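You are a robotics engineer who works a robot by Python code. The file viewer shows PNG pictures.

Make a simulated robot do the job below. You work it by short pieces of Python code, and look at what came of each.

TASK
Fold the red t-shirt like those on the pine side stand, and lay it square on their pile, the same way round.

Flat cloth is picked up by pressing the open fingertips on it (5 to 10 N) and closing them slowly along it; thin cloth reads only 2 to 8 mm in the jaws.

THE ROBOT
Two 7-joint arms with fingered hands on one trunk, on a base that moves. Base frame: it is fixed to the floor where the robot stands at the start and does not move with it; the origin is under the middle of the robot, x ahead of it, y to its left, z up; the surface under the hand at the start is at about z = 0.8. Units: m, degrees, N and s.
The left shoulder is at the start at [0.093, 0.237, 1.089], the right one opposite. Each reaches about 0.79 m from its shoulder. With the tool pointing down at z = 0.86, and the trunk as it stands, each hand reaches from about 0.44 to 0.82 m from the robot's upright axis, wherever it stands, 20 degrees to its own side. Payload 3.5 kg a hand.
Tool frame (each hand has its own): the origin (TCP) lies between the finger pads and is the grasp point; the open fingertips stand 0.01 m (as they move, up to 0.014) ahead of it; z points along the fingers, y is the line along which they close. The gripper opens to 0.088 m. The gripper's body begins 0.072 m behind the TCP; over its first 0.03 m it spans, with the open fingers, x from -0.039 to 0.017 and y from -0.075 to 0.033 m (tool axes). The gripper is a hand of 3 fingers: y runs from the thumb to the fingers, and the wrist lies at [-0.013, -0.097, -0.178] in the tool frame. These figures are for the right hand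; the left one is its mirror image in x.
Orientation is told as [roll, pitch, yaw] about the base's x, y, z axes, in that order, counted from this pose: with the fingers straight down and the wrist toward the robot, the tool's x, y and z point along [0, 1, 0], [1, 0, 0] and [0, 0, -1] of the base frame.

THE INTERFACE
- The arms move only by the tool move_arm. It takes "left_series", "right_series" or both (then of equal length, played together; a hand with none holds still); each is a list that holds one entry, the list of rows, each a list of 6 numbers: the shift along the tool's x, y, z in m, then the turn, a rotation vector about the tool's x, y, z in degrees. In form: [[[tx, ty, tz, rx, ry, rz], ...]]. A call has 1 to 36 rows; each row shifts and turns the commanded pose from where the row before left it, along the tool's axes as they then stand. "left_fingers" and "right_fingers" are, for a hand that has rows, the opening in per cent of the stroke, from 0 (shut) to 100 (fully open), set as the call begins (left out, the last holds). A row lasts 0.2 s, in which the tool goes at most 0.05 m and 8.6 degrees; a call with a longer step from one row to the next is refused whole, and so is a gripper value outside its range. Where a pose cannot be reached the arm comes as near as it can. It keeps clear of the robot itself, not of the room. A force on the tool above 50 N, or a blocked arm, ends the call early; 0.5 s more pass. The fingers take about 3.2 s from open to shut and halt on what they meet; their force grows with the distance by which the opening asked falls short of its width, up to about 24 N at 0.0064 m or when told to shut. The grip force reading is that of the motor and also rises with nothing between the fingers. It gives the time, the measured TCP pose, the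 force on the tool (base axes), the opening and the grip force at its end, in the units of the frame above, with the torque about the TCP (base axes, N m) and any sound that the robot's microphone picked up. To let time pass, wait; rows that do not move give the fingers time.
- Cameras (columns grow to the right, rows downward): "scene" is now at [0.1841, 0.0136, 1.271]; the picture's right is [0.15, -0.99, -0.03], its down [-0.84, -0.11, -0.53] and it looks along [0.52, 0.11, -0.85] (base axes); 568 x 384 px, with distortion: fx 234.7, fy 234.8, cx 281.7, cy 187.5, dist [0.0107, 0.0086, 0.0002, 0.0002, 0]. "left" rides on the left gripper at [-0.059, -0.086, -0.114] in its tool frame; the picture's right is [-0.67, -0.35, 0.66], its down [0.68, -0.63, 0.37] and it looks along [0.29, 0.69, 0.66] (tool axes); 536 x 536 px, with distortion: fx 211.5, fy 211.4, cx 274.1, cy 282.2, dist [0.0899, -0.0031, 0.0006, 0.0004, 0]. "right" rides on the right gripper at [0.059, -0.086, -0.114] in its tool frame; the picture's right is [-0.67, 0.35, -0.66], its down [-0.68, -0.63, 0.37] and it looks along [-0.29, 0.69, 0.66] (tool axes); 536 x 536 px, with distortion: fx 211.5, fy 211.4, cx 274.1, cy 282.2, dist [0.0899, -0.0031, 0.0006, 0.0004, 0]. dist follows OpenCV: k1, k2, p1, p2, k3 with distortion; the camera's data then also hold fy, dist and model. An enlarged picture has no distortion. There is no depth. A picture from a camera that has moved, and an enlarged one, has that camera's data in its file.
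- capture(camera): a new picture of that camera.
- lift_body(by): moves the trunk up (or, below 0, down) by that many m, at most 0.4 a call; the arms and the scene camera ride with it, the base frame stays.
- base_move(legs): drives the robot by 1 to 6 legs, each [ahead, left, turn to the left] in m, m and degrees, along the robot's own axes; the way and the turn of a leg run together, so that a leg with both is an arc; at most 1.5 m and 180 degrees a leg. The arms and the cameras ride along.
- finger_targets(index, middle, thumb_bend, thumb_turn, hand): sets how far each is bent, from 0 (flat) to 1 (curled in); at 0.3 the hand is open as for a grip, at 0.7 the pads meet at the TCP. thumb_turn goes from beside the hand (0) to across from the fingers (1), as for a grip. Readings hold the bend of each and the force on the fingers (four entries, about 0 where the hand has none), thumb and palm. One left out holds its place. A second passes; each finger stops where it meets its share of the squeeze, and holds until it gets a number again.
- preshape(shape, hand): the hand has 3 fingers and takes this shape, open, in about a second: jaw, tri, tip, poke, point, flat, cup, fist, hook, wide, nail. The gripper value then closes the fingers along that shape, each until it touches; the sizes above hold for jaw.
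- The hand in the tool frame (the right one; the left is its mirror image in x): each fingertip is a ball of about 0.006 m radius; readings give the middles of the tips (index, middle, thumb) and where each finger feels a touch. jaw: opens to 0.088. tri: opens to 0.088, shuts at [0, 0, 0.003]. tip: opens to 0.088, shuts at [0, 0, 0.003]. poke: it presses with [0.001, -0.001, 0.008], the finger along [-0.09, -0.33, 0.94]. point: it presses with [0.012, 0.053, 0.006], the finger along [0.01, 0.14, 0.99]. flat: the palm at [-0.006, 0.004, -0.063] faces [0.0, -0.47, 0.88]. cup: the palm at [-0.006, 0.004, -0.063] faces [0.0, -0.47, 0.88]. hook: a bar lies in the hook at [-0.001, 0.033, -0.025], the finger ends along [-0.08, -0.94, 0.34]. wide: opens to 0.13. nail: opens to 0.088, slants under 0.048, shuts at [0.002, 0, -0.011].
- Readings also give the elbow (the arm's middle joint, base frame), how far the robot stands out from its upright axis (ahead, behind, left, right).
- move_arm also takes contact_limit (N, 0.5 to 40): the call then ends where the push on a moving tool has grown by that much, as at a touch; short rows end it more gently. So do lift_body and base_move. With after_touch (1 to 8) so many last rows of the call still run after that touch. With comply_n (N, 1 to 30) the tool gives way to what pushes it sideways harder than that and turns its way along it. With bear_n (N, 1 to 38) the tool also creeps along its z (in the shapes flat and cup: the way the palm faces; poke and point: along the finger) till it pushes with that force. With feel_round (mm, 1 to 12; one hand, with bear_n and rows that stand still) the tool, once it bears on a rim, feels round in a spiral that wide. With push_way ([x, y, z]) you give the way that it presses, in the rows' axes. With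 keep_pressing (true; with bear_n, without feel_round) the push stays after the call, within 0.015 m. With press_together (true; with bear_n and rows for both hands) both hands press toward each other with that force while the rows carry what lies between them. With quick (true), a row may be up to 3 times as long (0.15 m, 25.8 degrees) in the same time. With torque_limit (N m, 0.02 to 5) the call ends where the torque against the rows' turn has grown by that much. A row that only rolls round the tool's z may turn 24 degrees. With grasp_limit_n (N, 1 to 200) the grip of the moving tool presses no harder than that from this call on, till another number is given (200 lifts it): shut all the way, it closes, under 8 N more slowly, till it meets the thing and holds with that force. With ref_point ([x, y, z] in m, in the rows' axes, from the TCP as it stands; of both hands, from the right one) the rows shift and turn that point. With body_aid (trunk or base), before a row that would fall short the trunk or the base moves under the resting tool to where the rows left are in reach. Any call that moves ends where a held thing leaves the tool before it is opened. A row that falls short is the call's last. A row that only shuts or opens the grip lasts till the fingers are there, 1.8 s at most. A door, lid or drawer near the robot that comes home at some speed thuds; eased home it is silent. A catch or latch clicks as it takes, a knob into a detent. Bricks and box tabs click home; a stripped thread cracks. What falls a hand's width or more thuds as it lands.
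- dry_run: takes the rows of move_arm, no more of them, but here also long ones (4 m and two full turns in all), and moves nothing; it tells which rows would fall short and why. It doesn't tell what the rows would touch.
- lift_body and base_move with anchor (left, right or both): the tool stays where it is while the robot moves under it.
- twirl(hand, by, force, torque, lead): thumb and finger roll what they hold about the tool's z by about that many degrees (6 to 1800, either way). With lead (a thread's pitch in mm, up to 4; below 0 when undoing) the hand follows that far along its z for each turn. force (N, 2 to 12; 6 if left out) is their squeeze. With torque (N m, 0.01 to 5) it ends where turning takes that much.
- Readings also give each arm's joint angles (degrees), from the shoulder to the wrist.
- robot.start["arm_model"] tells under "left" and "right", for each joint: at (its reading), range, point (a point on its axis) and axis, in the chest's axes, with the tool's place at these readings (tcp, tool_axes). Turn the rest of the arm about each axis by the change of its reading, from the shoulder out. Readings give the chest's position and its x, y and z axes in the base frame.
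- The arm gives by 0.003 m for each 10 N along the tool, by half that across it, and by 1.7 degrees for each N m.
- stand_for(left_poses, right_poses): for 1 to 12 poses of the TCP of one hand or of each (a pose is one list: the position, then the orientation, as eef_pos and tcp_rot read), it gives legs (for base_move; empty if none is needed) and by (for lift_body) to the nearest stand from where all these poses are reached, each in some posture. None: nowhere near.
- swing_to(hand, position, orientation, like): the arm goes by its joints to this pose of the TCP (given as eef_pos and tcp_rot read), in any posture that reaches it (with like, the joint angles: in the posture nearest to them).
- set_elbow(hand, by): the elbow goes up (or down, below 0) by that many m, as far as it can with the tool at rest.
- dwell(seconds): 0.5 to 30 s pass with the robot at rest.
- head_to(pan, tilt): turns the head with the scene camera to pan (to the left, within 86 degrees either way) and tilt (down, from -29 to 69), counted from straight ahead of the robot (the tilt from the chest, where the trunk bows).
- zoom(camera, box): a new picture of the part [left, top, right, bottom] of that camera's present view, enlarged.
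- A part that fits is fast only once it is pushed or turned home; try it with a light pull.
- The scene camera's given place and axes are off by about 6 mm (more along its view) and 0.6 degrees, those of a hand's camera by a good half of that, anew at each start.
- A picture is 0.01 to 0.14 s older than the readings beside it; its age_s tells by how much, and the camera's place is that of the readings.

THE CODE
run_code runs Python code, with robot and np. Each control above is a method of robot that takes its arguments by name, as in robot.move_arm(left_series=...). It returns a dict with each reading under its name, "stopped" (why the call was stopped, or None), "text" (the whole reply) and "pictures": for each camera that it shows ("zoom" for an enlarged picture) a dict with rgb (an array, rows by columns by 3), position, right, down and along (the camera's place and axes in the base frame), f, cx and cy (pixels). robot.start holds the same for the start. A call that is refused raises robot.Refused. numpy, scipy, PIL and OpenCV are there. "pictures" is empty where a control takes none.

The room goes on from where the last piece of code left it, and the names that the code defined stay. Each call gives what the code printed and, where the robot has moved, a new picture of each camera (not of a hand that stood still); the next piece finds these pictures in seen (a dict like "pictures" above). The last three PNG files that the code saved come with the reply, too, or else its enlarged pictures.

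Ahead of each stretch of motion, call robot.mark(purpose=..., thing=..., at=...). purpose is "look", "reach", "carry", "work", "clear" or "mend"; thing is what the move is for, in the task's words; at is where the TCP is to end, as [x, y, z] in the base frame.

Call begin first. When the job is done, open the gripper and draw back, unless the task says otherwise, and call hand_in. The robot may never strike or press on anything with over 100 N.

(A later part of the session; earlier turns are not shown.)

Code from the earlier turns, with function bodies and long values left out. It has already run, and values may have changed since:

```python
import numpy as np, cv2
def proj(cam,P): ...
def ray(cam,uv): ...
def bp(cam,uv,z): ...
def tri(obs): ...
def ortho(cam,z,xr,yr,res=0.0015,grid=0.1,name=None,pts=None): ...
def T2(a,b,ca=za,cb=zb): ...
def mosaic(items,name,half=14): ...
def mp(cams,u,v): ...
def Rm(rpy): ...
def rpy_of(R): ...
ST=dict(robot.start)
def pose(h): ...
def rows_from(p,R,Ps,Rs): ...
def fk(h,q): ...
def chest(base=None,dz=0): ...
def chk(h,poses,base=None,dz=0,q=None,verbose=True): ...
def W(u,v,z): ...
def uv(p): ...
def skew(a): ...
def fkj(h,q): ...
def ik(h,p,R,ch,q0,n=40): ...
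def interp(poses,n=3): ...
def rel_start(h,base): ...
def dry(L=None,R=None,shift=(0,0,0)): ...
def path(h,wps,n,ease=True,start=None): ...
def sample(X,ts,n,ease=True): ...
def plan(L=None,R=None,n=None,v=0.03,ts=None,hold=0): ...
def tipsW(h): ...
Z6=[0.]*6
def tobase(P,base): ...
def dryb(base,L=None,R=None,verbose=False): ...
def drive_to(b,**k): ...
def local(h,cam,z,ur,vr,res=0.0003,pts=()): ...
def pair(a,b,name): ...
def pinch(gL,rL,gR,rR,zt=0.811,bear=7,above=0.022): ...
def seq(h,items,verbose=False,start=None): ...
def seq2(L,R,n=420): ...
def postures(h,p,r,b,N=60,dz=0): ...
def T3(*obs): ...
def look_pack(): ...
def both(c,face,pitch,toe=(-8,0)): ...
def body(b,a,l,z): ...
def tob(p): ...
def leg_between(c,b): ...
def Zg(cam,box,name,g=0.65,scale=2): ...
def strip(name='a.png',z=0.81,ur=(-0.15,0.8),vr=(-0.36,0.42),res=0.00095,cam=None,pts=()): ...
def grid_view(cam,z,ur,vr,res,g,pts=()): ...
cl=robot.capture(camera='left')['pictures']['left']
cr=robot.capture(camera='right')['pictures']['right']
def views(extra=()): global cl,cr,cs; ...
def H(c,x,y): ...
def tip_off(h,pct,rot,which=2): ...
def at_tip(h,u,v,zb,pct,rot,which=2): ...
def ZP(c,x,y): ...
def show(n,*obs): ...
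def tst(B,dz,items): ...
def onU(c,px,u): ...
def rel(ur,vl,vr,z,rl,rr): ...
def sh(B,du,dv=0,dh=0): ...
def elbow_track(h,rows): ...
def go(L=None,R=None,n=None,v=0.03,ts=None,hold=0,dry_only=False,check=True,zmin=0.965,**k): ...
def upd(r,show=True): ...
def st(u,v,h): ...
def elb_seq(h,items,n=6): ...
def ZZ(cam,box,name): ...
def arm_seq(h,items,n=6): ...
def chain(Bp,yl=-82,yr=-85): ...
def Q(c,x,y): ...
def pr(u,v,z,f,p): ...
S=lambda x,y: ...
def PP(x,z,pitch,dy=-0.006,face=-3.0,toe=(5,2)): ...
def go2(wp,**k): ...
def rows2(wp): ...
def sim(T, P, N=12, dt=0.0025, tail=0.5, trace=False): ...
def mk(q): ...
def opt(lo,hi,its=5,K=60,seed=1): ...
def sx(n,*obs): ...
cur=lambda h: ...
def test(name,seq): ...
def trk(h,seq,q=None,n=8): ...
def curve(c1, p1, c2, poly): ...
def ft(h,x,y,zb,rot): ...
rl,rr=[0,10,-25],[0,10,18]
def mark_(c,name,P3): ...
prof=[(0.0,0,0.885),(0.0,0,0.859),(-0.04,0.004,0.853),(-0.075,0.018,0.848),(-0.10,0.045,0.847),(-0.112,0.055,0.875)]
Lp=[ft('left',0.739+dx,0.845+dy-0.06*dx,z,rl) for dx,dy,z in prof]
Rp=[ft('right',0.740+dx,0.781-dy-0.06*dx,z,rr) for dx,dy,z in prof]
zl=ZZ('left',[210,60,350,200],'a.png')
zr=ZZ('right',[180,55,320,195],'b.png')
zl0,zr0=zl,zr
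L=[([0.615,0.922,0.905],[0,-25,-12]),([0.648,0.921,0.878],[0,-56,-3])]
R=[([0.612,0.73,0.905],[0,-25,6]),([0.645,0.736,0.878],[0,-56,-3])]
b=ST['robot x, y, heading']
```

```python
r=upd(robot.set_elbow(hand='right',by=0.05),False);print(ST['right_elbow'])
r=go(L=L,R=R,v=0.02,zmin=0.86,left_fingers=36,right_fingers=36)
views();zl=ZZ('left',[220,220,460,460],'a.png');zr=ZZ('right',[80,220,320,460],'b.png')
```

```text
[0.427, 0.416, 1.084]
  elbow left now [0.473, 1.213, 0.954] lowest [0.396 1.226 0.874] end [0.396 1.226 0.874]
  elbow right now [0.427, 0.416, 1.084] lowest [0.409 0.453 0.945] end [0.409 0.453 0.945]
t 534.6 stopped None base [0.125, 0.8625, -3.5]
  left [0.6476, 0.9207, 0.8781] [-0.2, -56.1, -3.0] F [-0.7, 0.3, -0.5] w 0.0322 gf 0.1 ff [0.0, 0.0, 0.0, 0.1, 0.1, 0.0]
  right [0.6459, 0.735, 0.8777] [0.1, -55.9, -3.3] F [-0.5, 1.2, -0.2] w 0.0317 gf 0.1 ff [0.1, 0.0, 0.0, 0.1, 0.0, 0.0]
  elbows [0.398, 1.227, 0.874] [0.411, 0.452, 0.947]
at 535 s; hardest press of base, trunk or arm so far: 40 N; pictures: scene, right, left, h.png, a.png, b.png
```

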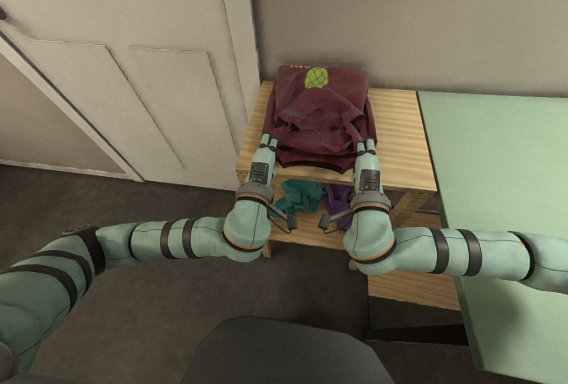

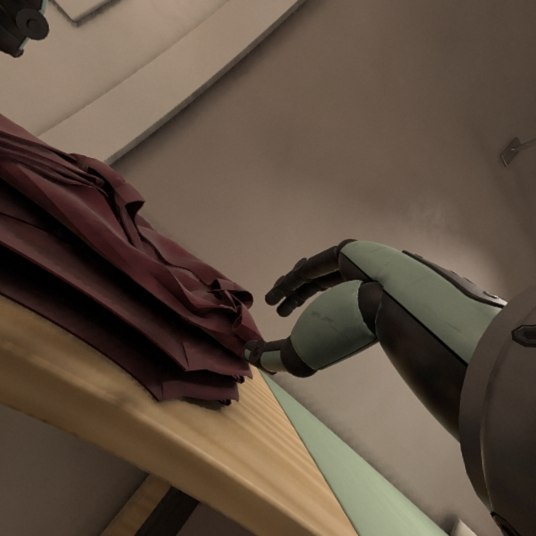

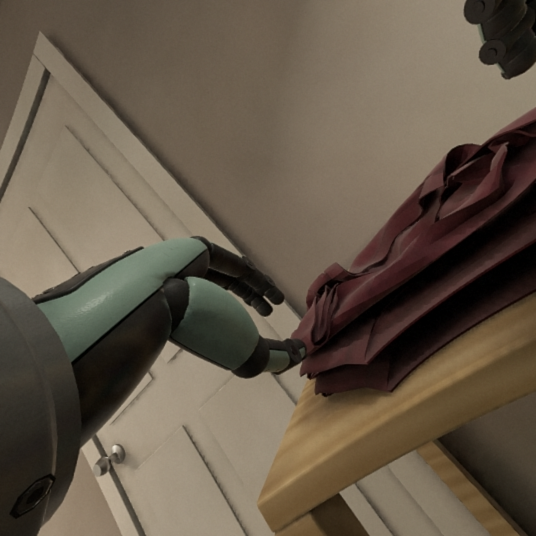

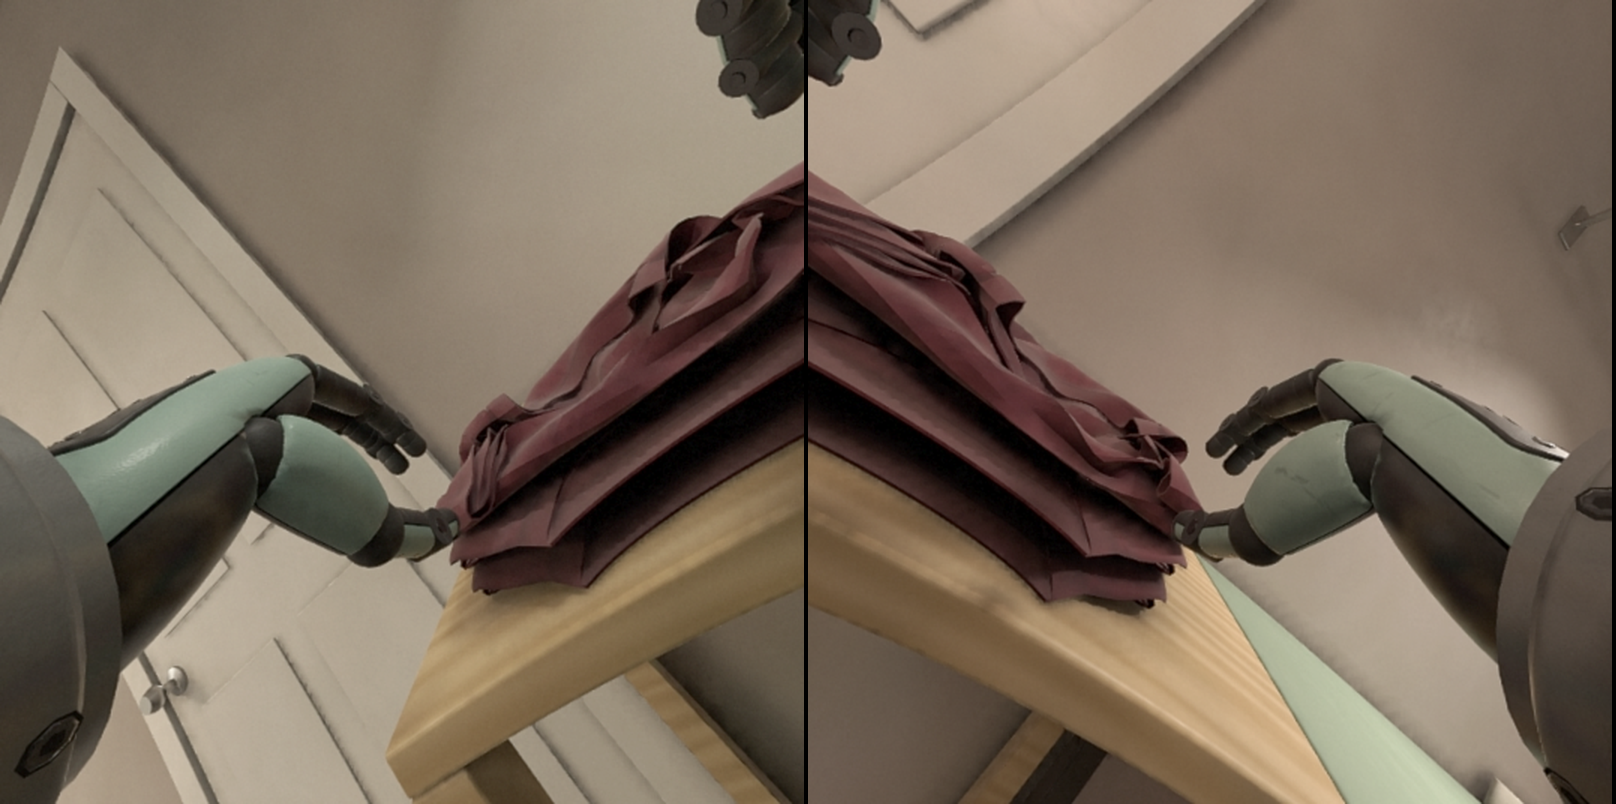

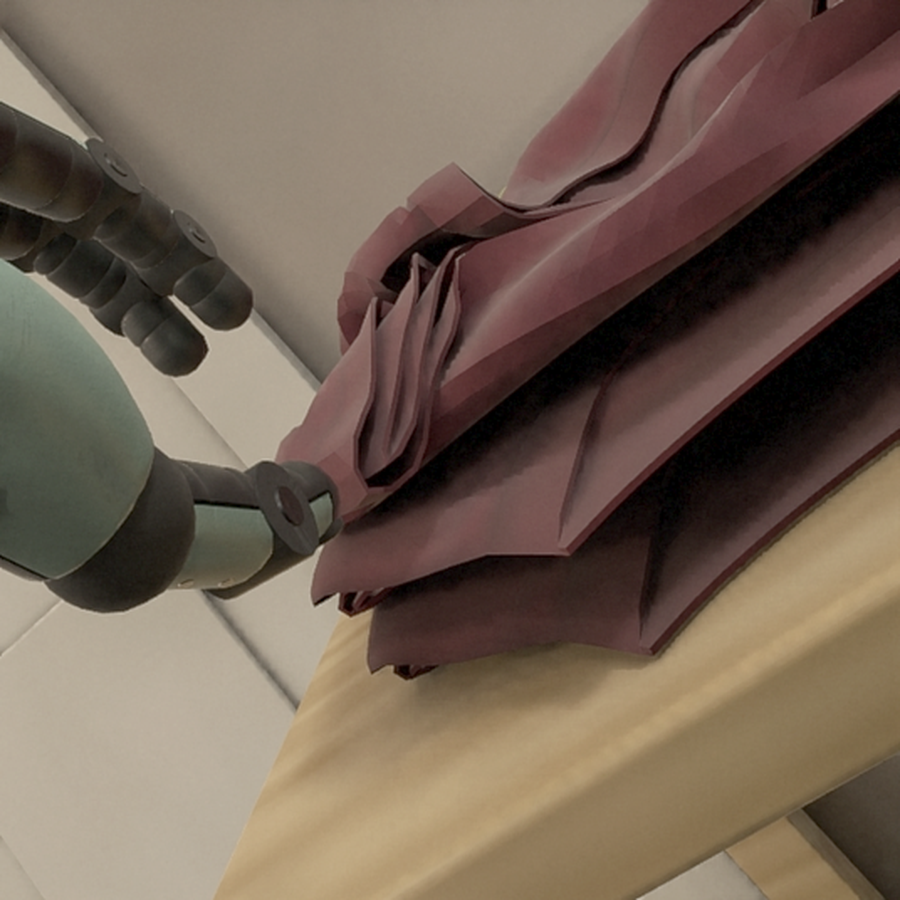

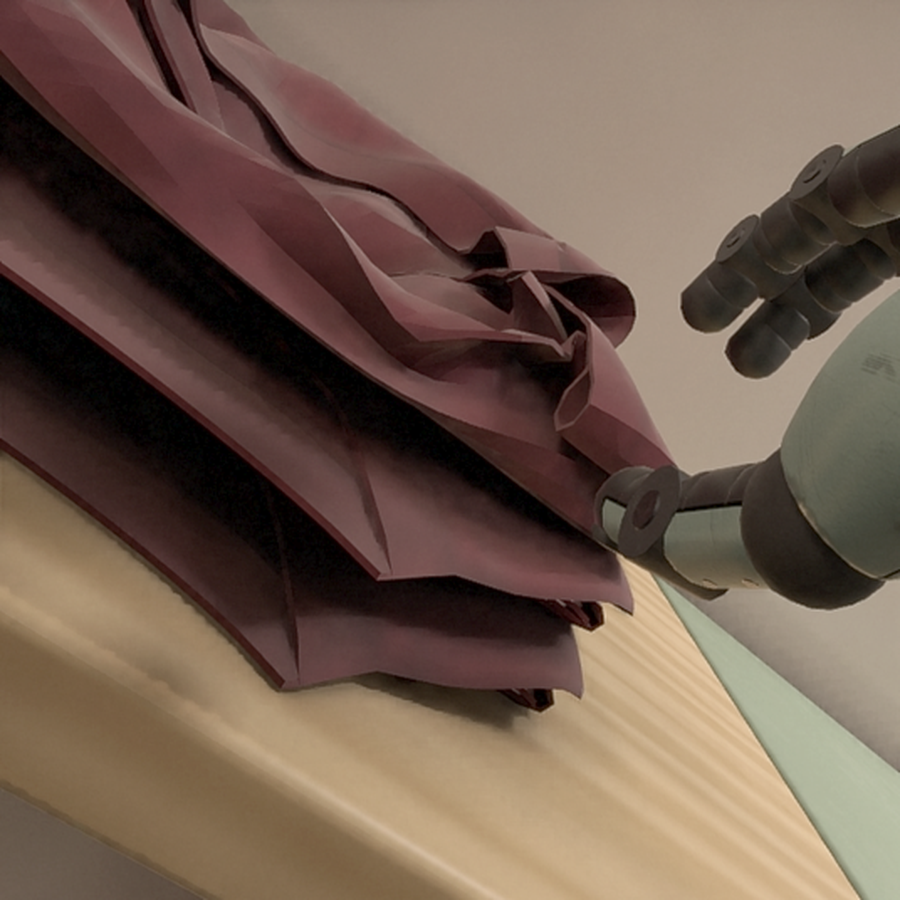

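```python
sx('L ear front',Q(zl,364,486),Q(zr0,192,342));sx('L ear top',Q(zl,355,440),Q(zr0,208,320));sx('L ear low',Q(zl,412,475),Q(zr0,255,412))
sx('R ear front',Q(zr,561,430),Q(zl0,613,403));sx('R ear top',Q(zr,590,385),Q(zl0,616,362));sx('R ear low',Q(zr,557,412),Q(zl0,582,408))
sx('pile L neck',Q(zl,568,552),Q(zr0,119,598));sx('pile R neck',Q(zr,384,577),Q(zl0,778,618))
sx('pile L sh',Q(zl,314,603),Q(zr0,150,232));sx('pile R sh',Q(zr,633,612),Q(zl0,741,268))
print(np.round(tipsW('left'),3),np.round(tipsW('right'),3))
```

```text
L ear front [0.683 0.925 0.848] [[-0.9, 0.1], [0.4, 1.5]]
L ear top [0.678 0.919 0.857] [[-3.0, 0.2], [1.3, 5.0]]
L ear low [0.694 0.919 0.842] [[-0.7, 0.1], [0.3, 1.1]]
R ear front [0.684 0.734 0.857] [[2.3, 0.4], [-0.9, 3.5]]
R ear top [0.674 0.739 0.869] [[4.2, 0.7], [-1.7, 6.6]]
R ear low [0.689 0.736 0.859] [[2.0, 0.3], [-0.8, 3.1]]
pile L neck [0.663 0.9   0.82 ] [[-6.1, -0.2], [1.0, 6.8]]
pile R neck [0.659 0.749 0.821] [[5.3, 0.2], [-1.1, 5.5]]
pile L sh [0.703 0.962 0.832] [[-2.3, 0.2], [1.3, 4.1]]
pile R sh [0.693 0.686 0.835] [[1.5, 0.3], [-1.0, 2.5]]
[[0.662 0.915 0.894]
 [0.663 0.928 0.895]
 [0.637 0.921 0.859]] [[0.661 0.739 0.895]
 [0.661 0.726 0.893]
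 [0.636 0.735 0.857]]
at 535 s; hardest press of base, trunk or arm so far: 40 N; pictures: none, as the robot has not moved
```

```python
robot.mark(purpose='reach',thing='red t-shirt: clamp the hem corners',at=[0.695,0.932,0.859])
r=go(L=[([0.668,0.931,0.860],[0,-57,-3]),([0.695,0.932,0.858],[0,-57,-3])],R=[([0.668,0.728,0.869],[0,-57,-3]),([0.693,0.727,0.868],[0,-57,-3])],v=0.009,zmin=0.85)
if r is not None:
    r=upd(robot.move_arm(left_series=[[Z6]],right_series=[[Z6]],left_fingers=0,right_fingers=0))
views();zl=ZZ('left',[200,220,440,460],'a.png');zr=ZZ('right',[100,220,340,460],'b.png')
```

```text
elbow left now [0.398, 1.227, 0.874] lowest [0.398 1.229 0.876] end [0.413 1.23  0.89 ]
  elbow right now [0.411, 0.452, 0.947] lowest [0.412 0.452 0.948] end [0.425 0.457 0.963]
t 536.6 stopped None base [0.125, 0.8625, -3.5]
  left [0.6934, 0.9327, 0.8601] [0.1, -56.8, -3.3] F [-6.0, 2.6, 3.5] w 0.0308 gf 0.0 ff [0.0, 0.0, 0.1, 0.0, 7.3, 0.0]
  right [0.6924, 0.728, 0.8693] [-0.3, -57.4, -2.5] F [0.9, -0.2, 0.0] w 0.0317 gf 0.1 ff [0.2, 0.0, 0.0, 0.0, 0.1, 0.1]
  elbows [0.412, 1.233, 0.89] [0.425, 0.456, 0.964]
t 539.0 stopped None base [0.125, 0.8625, -3.5]
  left [0.6952, 0.9321, 0.8581] [0.1, -57.0, -3.2] F [0.3, 1.4, -1.6] w 0.0 gf 24.3 ff [0.0, 0.0, 0.1, 0.1, 0.1, 0.1]
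  right [0.6928, 0.7277, 0.869] [-0.3, -57.4, -2.5] F [0.8, -0.2, 0.4] w 0.0 gf 24.3 ff [0.0, 0.0, 0.0, 0.1, 0.0, 0.1]
at 539 s; hardest press of base, trunk or arm so far: 40 N; pictures: scene, right, left, h.png, a.png, b.png
```

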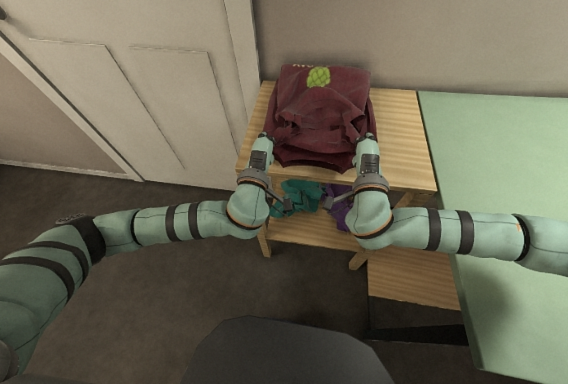

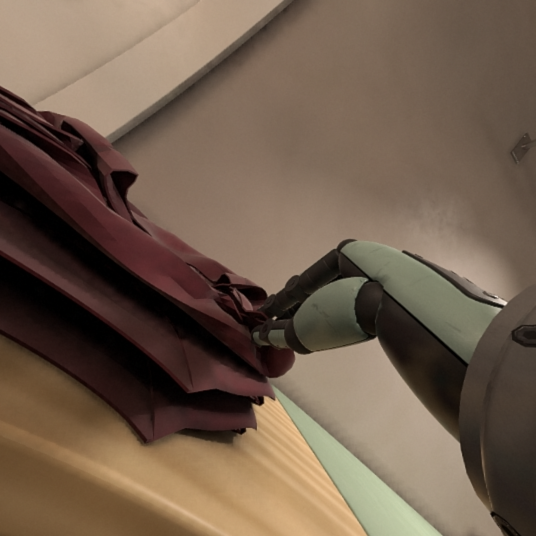

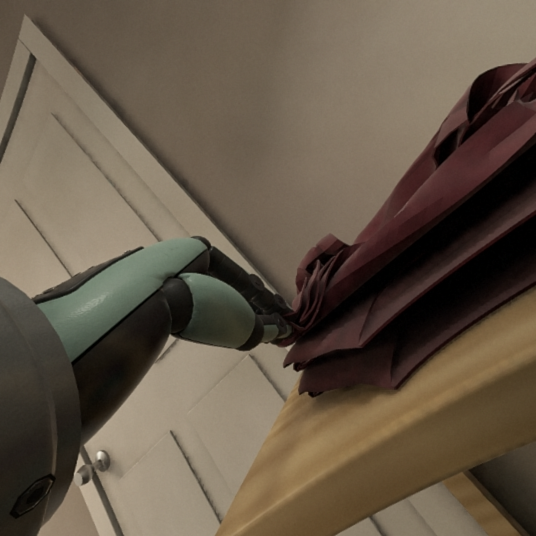

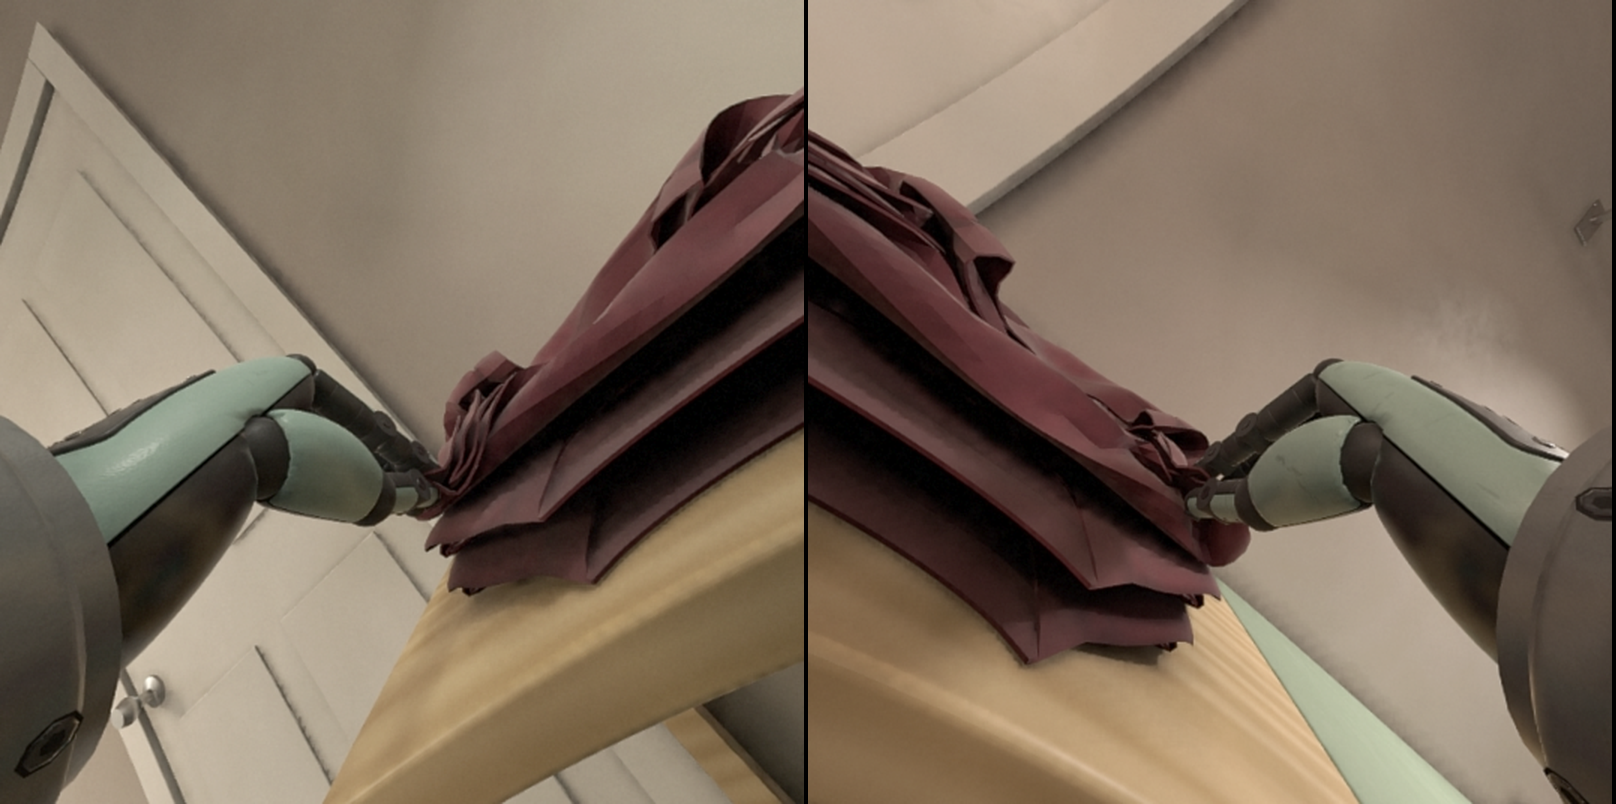

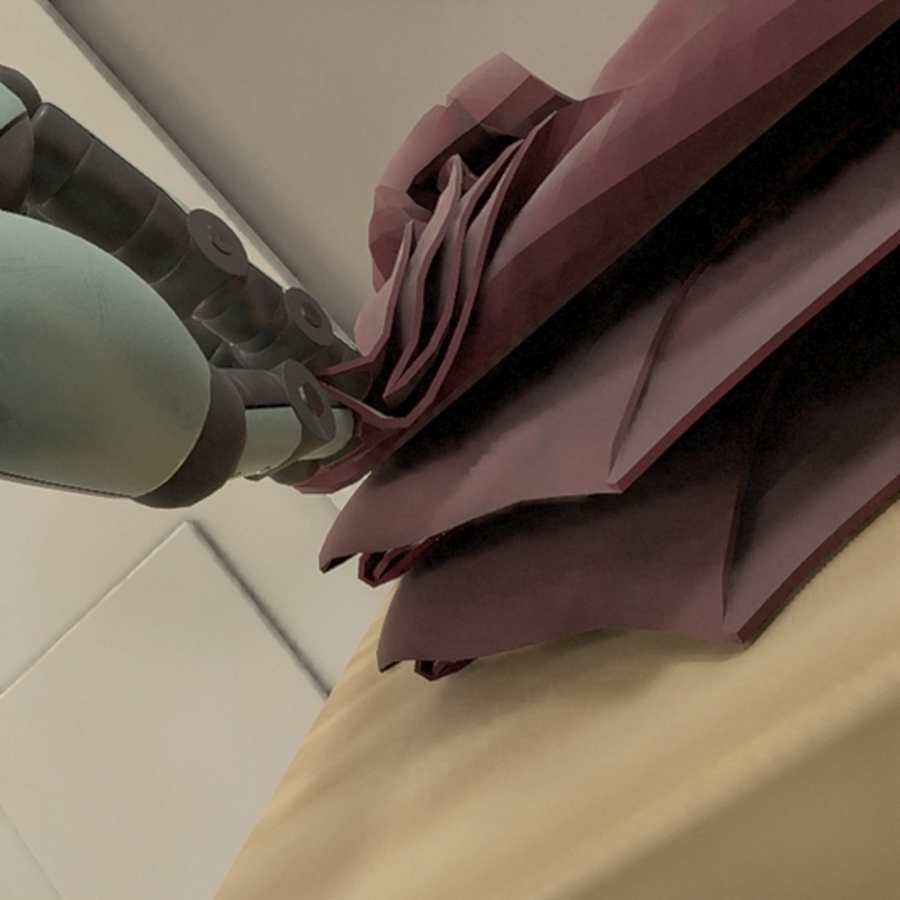

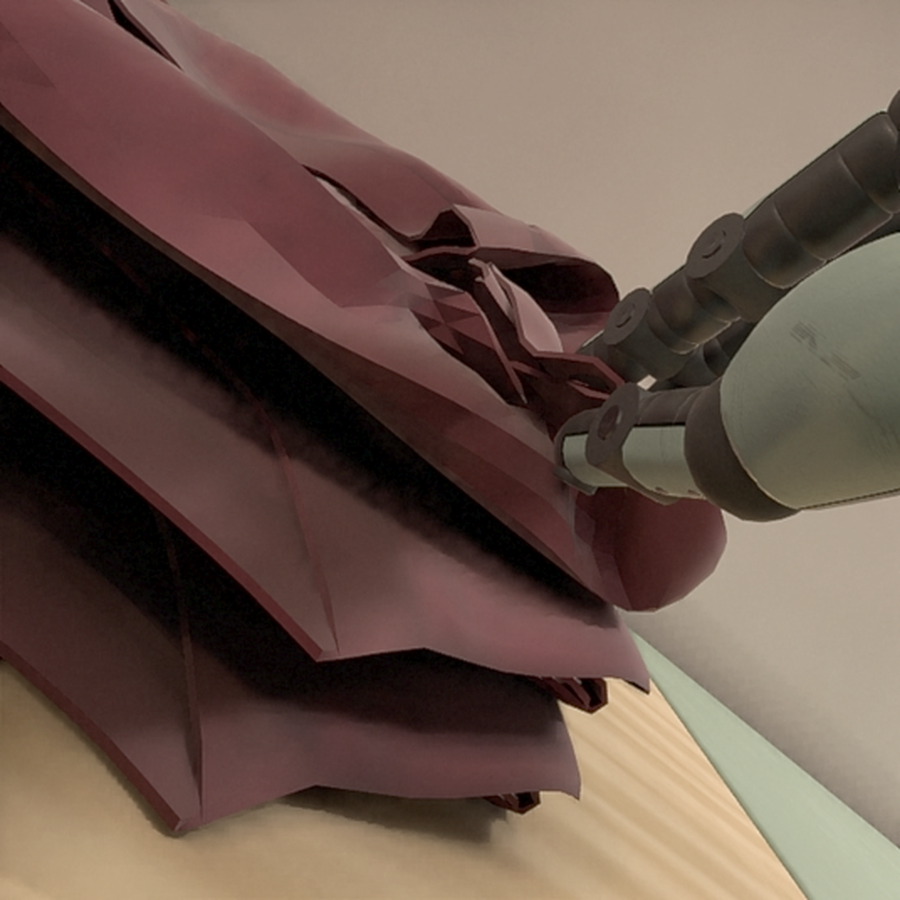

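```python
robot.mark(purpose='work',thing='red t-shirt: pull the hem out flat',at=[0.668,0.948,0.874])
r=go(L=[([0.684,0.935,0.879],[0,-48,-20]),([0.668,0.949,0.876],[0,-38,-42])],R=[([0.675,0.72,0.884],[0,-48,14]),([0.655,0.702,0.876],[0,-38,36])],v=0.007,zmin=0.85)
views();zs=ZZ('scene',[245,45,395,195],'c.png')
```

```text
elbow left now [0.412, 1.232, 0.89] lowest [0.415 1.24  0.899] end [0.415 1.328 1.042]
  elbow right now [0.424, 0.456, 0.964] lowest [0.425 0.448 0.976] end [0.379 0.372 1.099]
t 541.6 stopped None base [0.1251, 0.8625, -3.5]
  left [0.6683, 0.9494, 0.8762] [0.1, -37.9, -42.0] F [0.9, 0.9, -0.5] w 0.0 gf 24.2 ff [0.0, 0.1, 0.1, 0.0, 0.1, 0.1]
  right [0.6549, 0.7018, 0.8758] [0.2, -37.9, 35.4] F [0.5, 1.1, -1.1] w 0.0 gf 24.1 ff [0.1, 0.0, 0.0, 0.0, 0.0, 0.0]
  elbows [0.413, 1.33, 1.043] [0.375, 0.37, 1.098]
at 543 s; hardest press of base, trunk or arm so far: 40 N; pictures: scene, right, left, s.png, h.png, c.png
```

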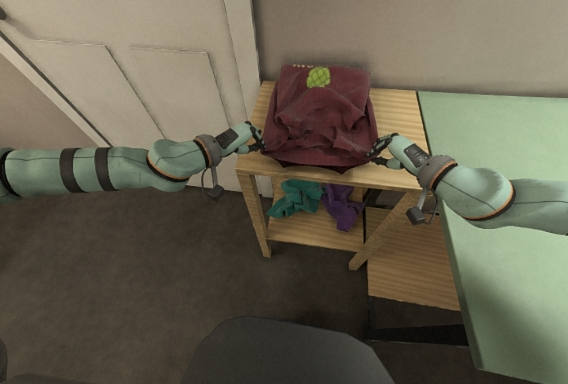

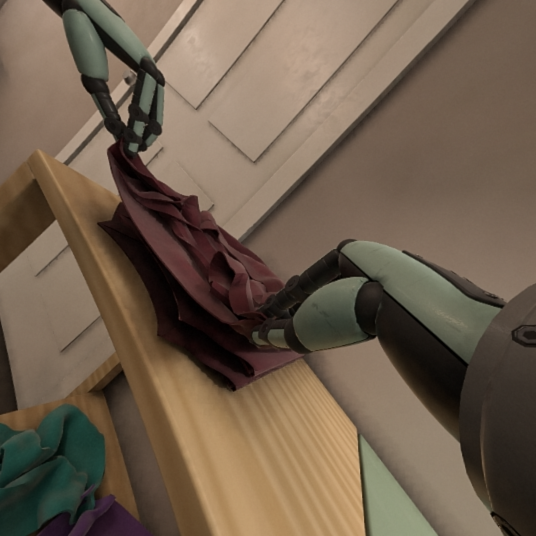

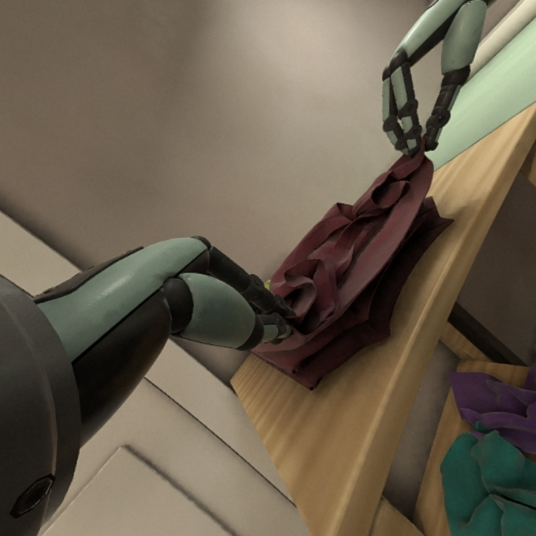

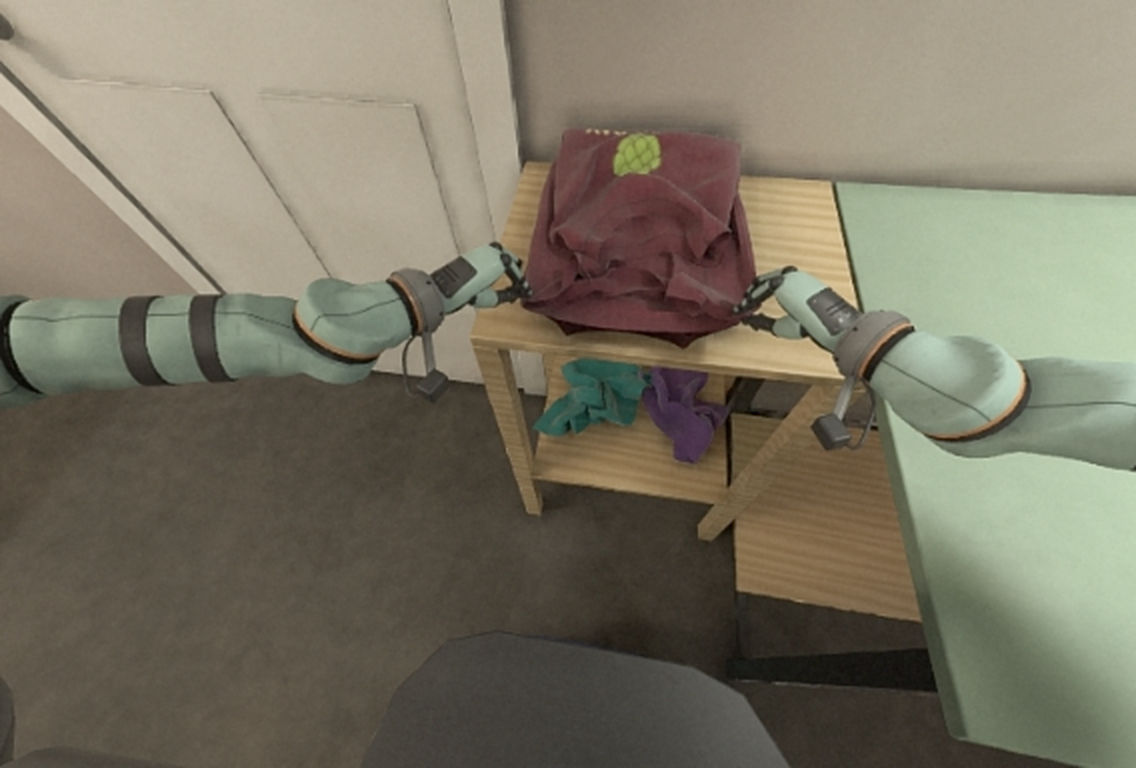

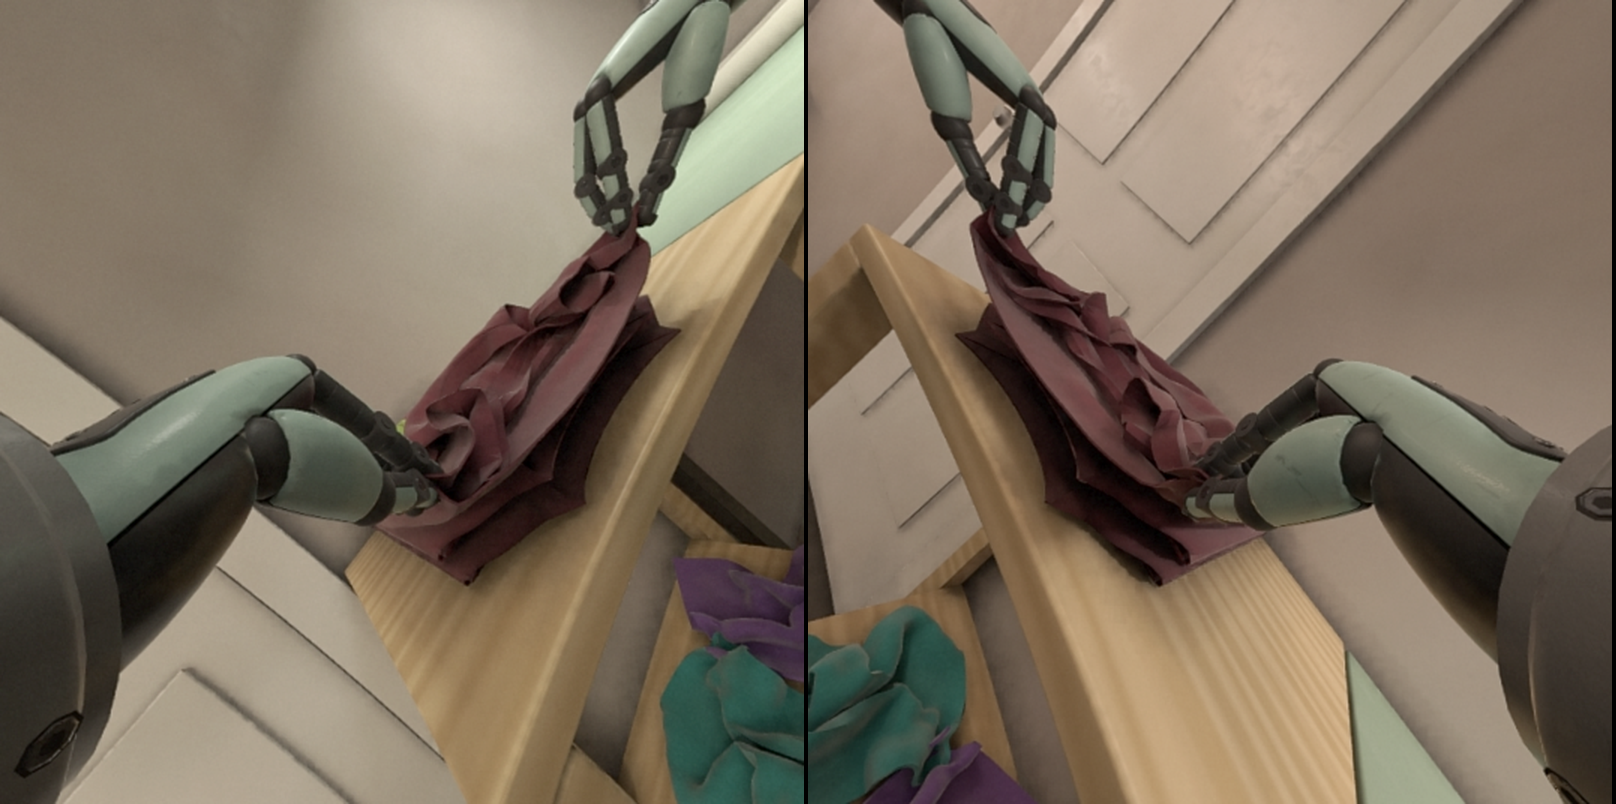

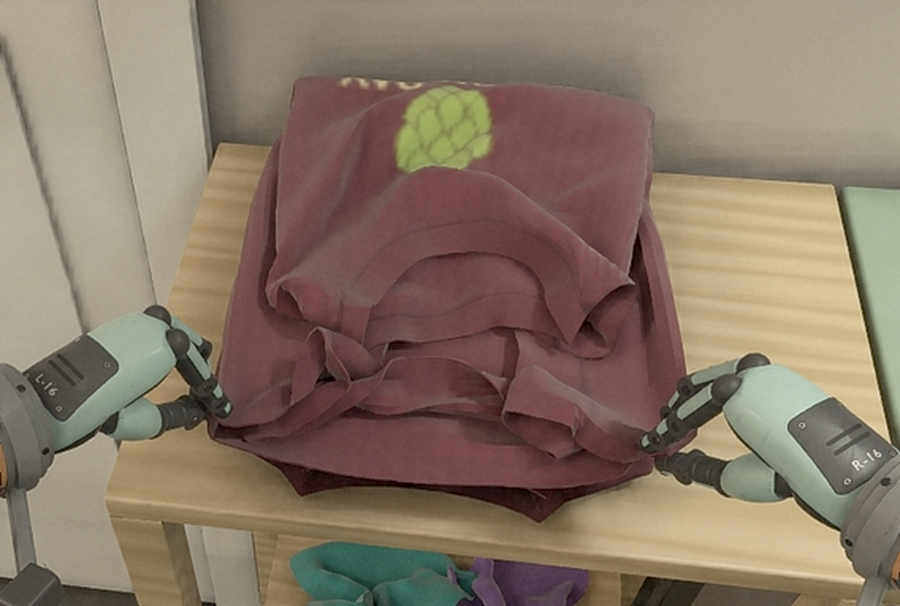

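```python
robot.mark(purpose='clear',thing='red t-shirt hem corners',at=[0.64,0.975,0.885])
r=go(L=[([0.672,0.953,0.861],[0,-38,-42])],R=[([0.659,0.695,0.861],[0,-38,36])],v=0.008,zmin=0.85)
kw=plan(L=[([0.655,0.968,0.868],[0,-36,-42]),([0.642,0.972,0.90],[0,-22,-38]),([0.665,0.925,0.94],[0,10,-25])],R=[([0.641,0.681,0.868],[0,-36,36]),([0.628,0.68,0.90],[0,-22,32]),([0.655,0.725,0.94],[0,10,18])],v=0.014)
kw={k:[[Z6]*3+v[0]] for k,v in kw.items()}
t=robot.dry_run(**kw)['text'];print(t[:100]);print([np.round(elbow_track(h,kw[h+'_series'][0])[:,2].min(),3) for h in ('left','right')])
if t.startswith('every'): r=upd(robot.move_arm(**kw,left_fingers=100,right_fingers=100))
views();zs=ZZ('scene',[255,90,390,185],'c.png')
```

```text
elbow left now [0.413, 1.33, 1.043] lowest [0.412 1.327 1.029] end [0.412 1.327 1.029]
  elbow right now [0.375, 0.37, 1.098] lowest [0.376 0.37  1.085] end [0.376 0.37  1.085]
t 544.1 stopped None base [0.125, 0.8625, -3.5]
  left [0.6718, 0.9528, 0.8608] [0.1, -37.9, -42.0] F [-0.7, 1.0, 0.3] w 0.0 gf 24.1 ff [0.1, 0.0, 0.0, 0.1, 0.0, 0.0]
  right [0.6589, 0.6952, 0.8617] [0.3, -37.9, 35.9] F [0.3, 0.4, -0.1] w 0.0 gf 24.4 ff [0.0, 0.1, 0.1, 0.1, 0.0, 0.1]
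  elbows [0.41, 1.329, 1.03] [0.373, 0.369, 1.087]
every row is in reach
left fingertips at the last pose, as now bent (base frame): [[0.662, 0.921, 0.
[np.float64(1.028), np.float64(1.084)]
t 548.6 stopped None base [0.125, 0.8625, -3.5]
  left [0.6653, 0.9258, 0.9399] [-0.3, 10.0, -25.0] F [-0.3, 1.4, 0.1] w 0.086 gf 0.1 ff [0.1, 0.0, 0.0, 0.1, 0.1, 0.0]
  right [0.6545, 0.7251, 0.9398] [-0.4, 9.9, 18.1] F [0.5, -0.3, 0.1] w 0.0821 gf 0.0 ff [0.0, 0.1, 0.0, 0.0, 0.1, 0.2]
at 549 s; hardest press of base, trunk or arm so far: 40 N; pictures: scene, right, left, s.png, h.png, c.png
```

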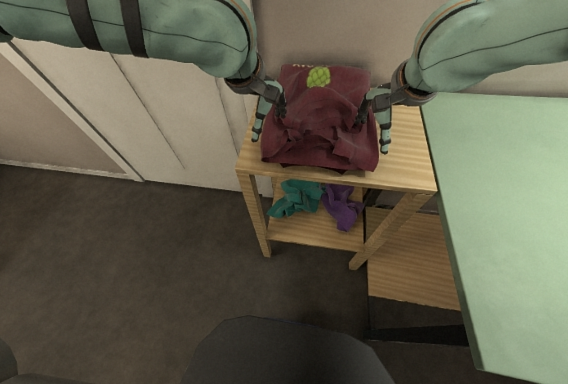

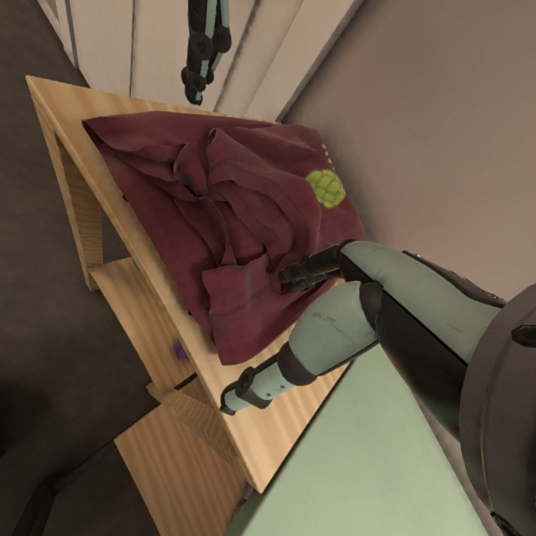

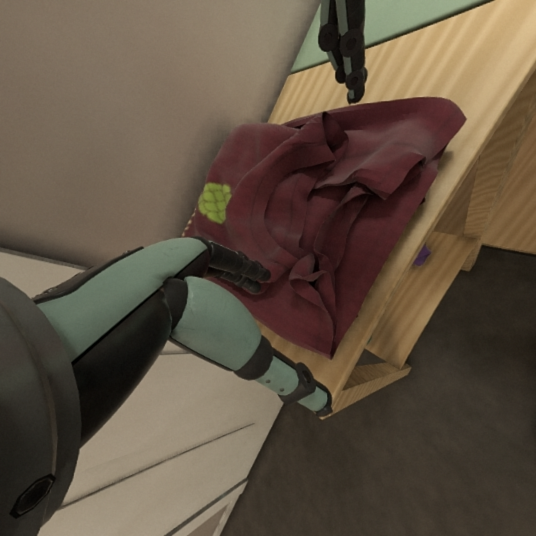

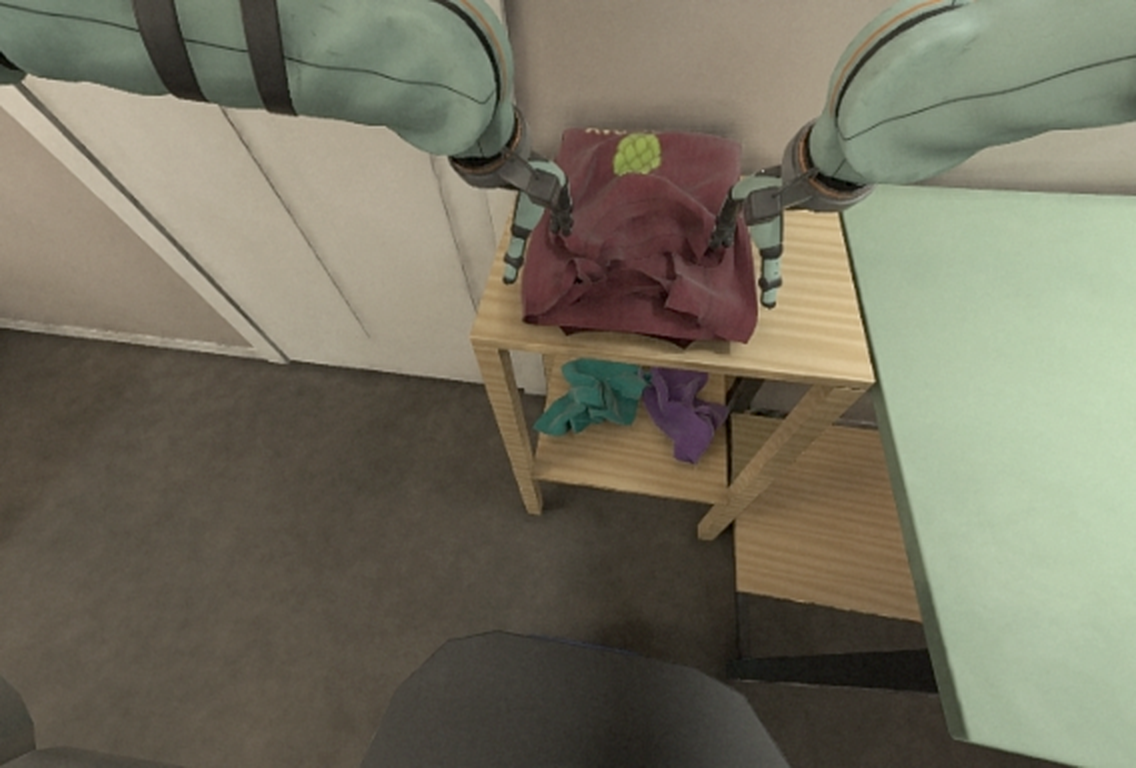

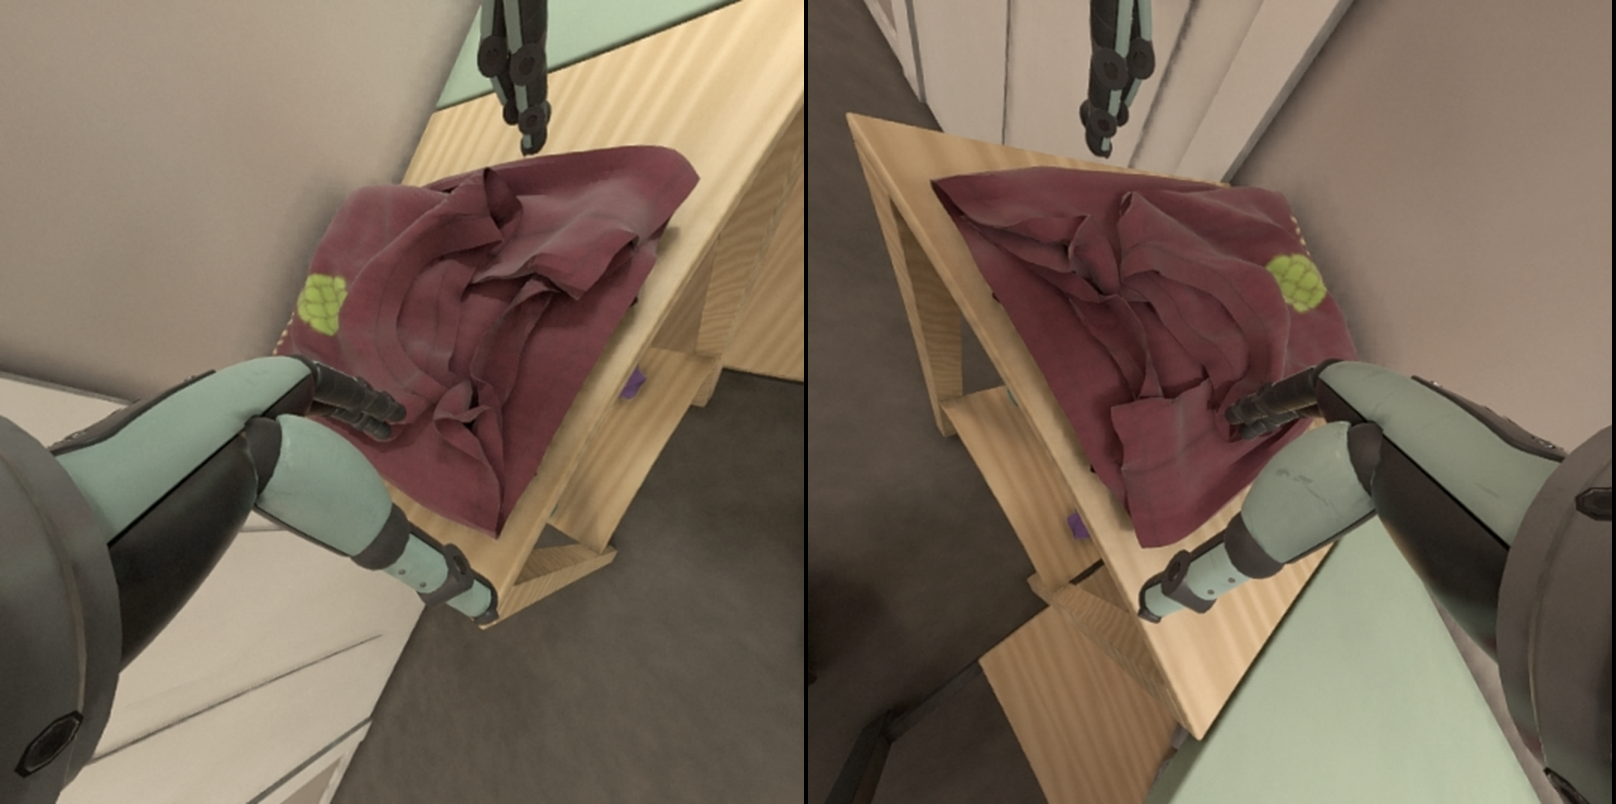

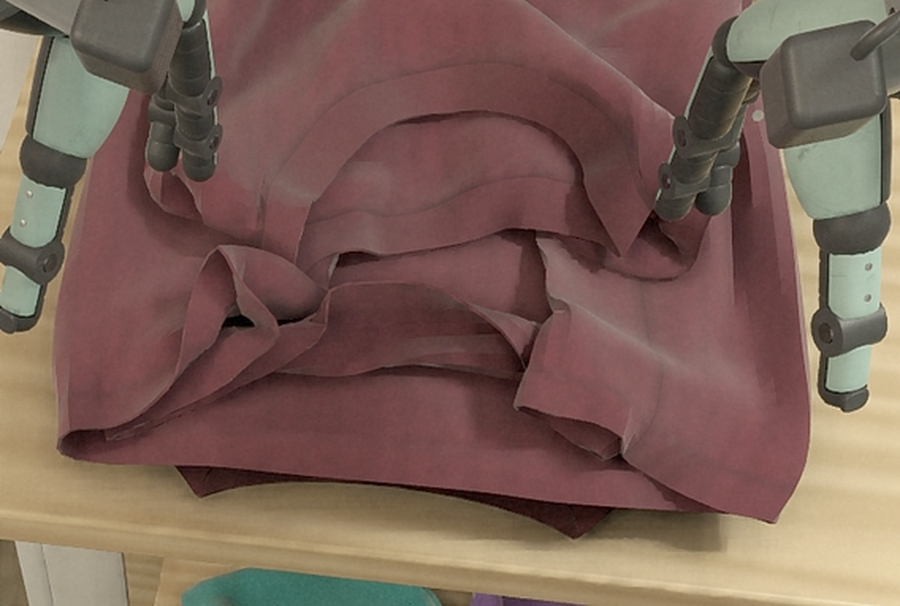

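```python
sx('L apex',H(cl,437,415),H(cr,1085,215));sx('junction',H(cl,472,380),H(cr,1118,290));sx('L2 right end',H(cl,535,277),H(cr,1150,375))
sx('hem L',H(cl,497,537),H(cr,932,181));sx('hem R',H(cl,699,178),H(cr,1143,547))
sx('R neck',H(cl,503,238),H(cr,1224,410));sx('R shoulder',H(cl,487,168),Q(zs,715,190))
sx('L shoulder',H(cr,1128,194),Q(zs,147,172))
zl=ZZ('left',[240,130,440,330],'a.png');zr=ZZ('right',[110,110,310,310],'b.png')
```

```text
L apex [0.704 0.891 0.897] [[0.5, 0.3], [0.6, -0.2]]
junction [0.711 0.856 0.871] [[-2.3, -1.2], [-2.5, 1.0]]
L2 right end [0.686 0.79  0.893] [[-1.2, -0.5], [-1.2, 0.6]]
hem L [0.656 0.949 0.844] [[-1.3, -0.9], [-2.0, 0.1]]
hem R [0.647 0.689 0.834] [[-1.2, -0.1], [-0.8, 0.5]]
R neck [0.743 0.744 0.87 ] [[-2.8, -1.8], [-2.9, 1.3]]
R shoulder [0.74  0.727 0.901] [[6.8, 5.5], [3.5, -15.8]]
L shoulder [0.782 0.938 0.855] [[-1.4, 1.4], [-0.4, -4.0]]
at 549 s; hardest press of base, trunk or arm so far: 40 N; pictures: a.png, b.png
```

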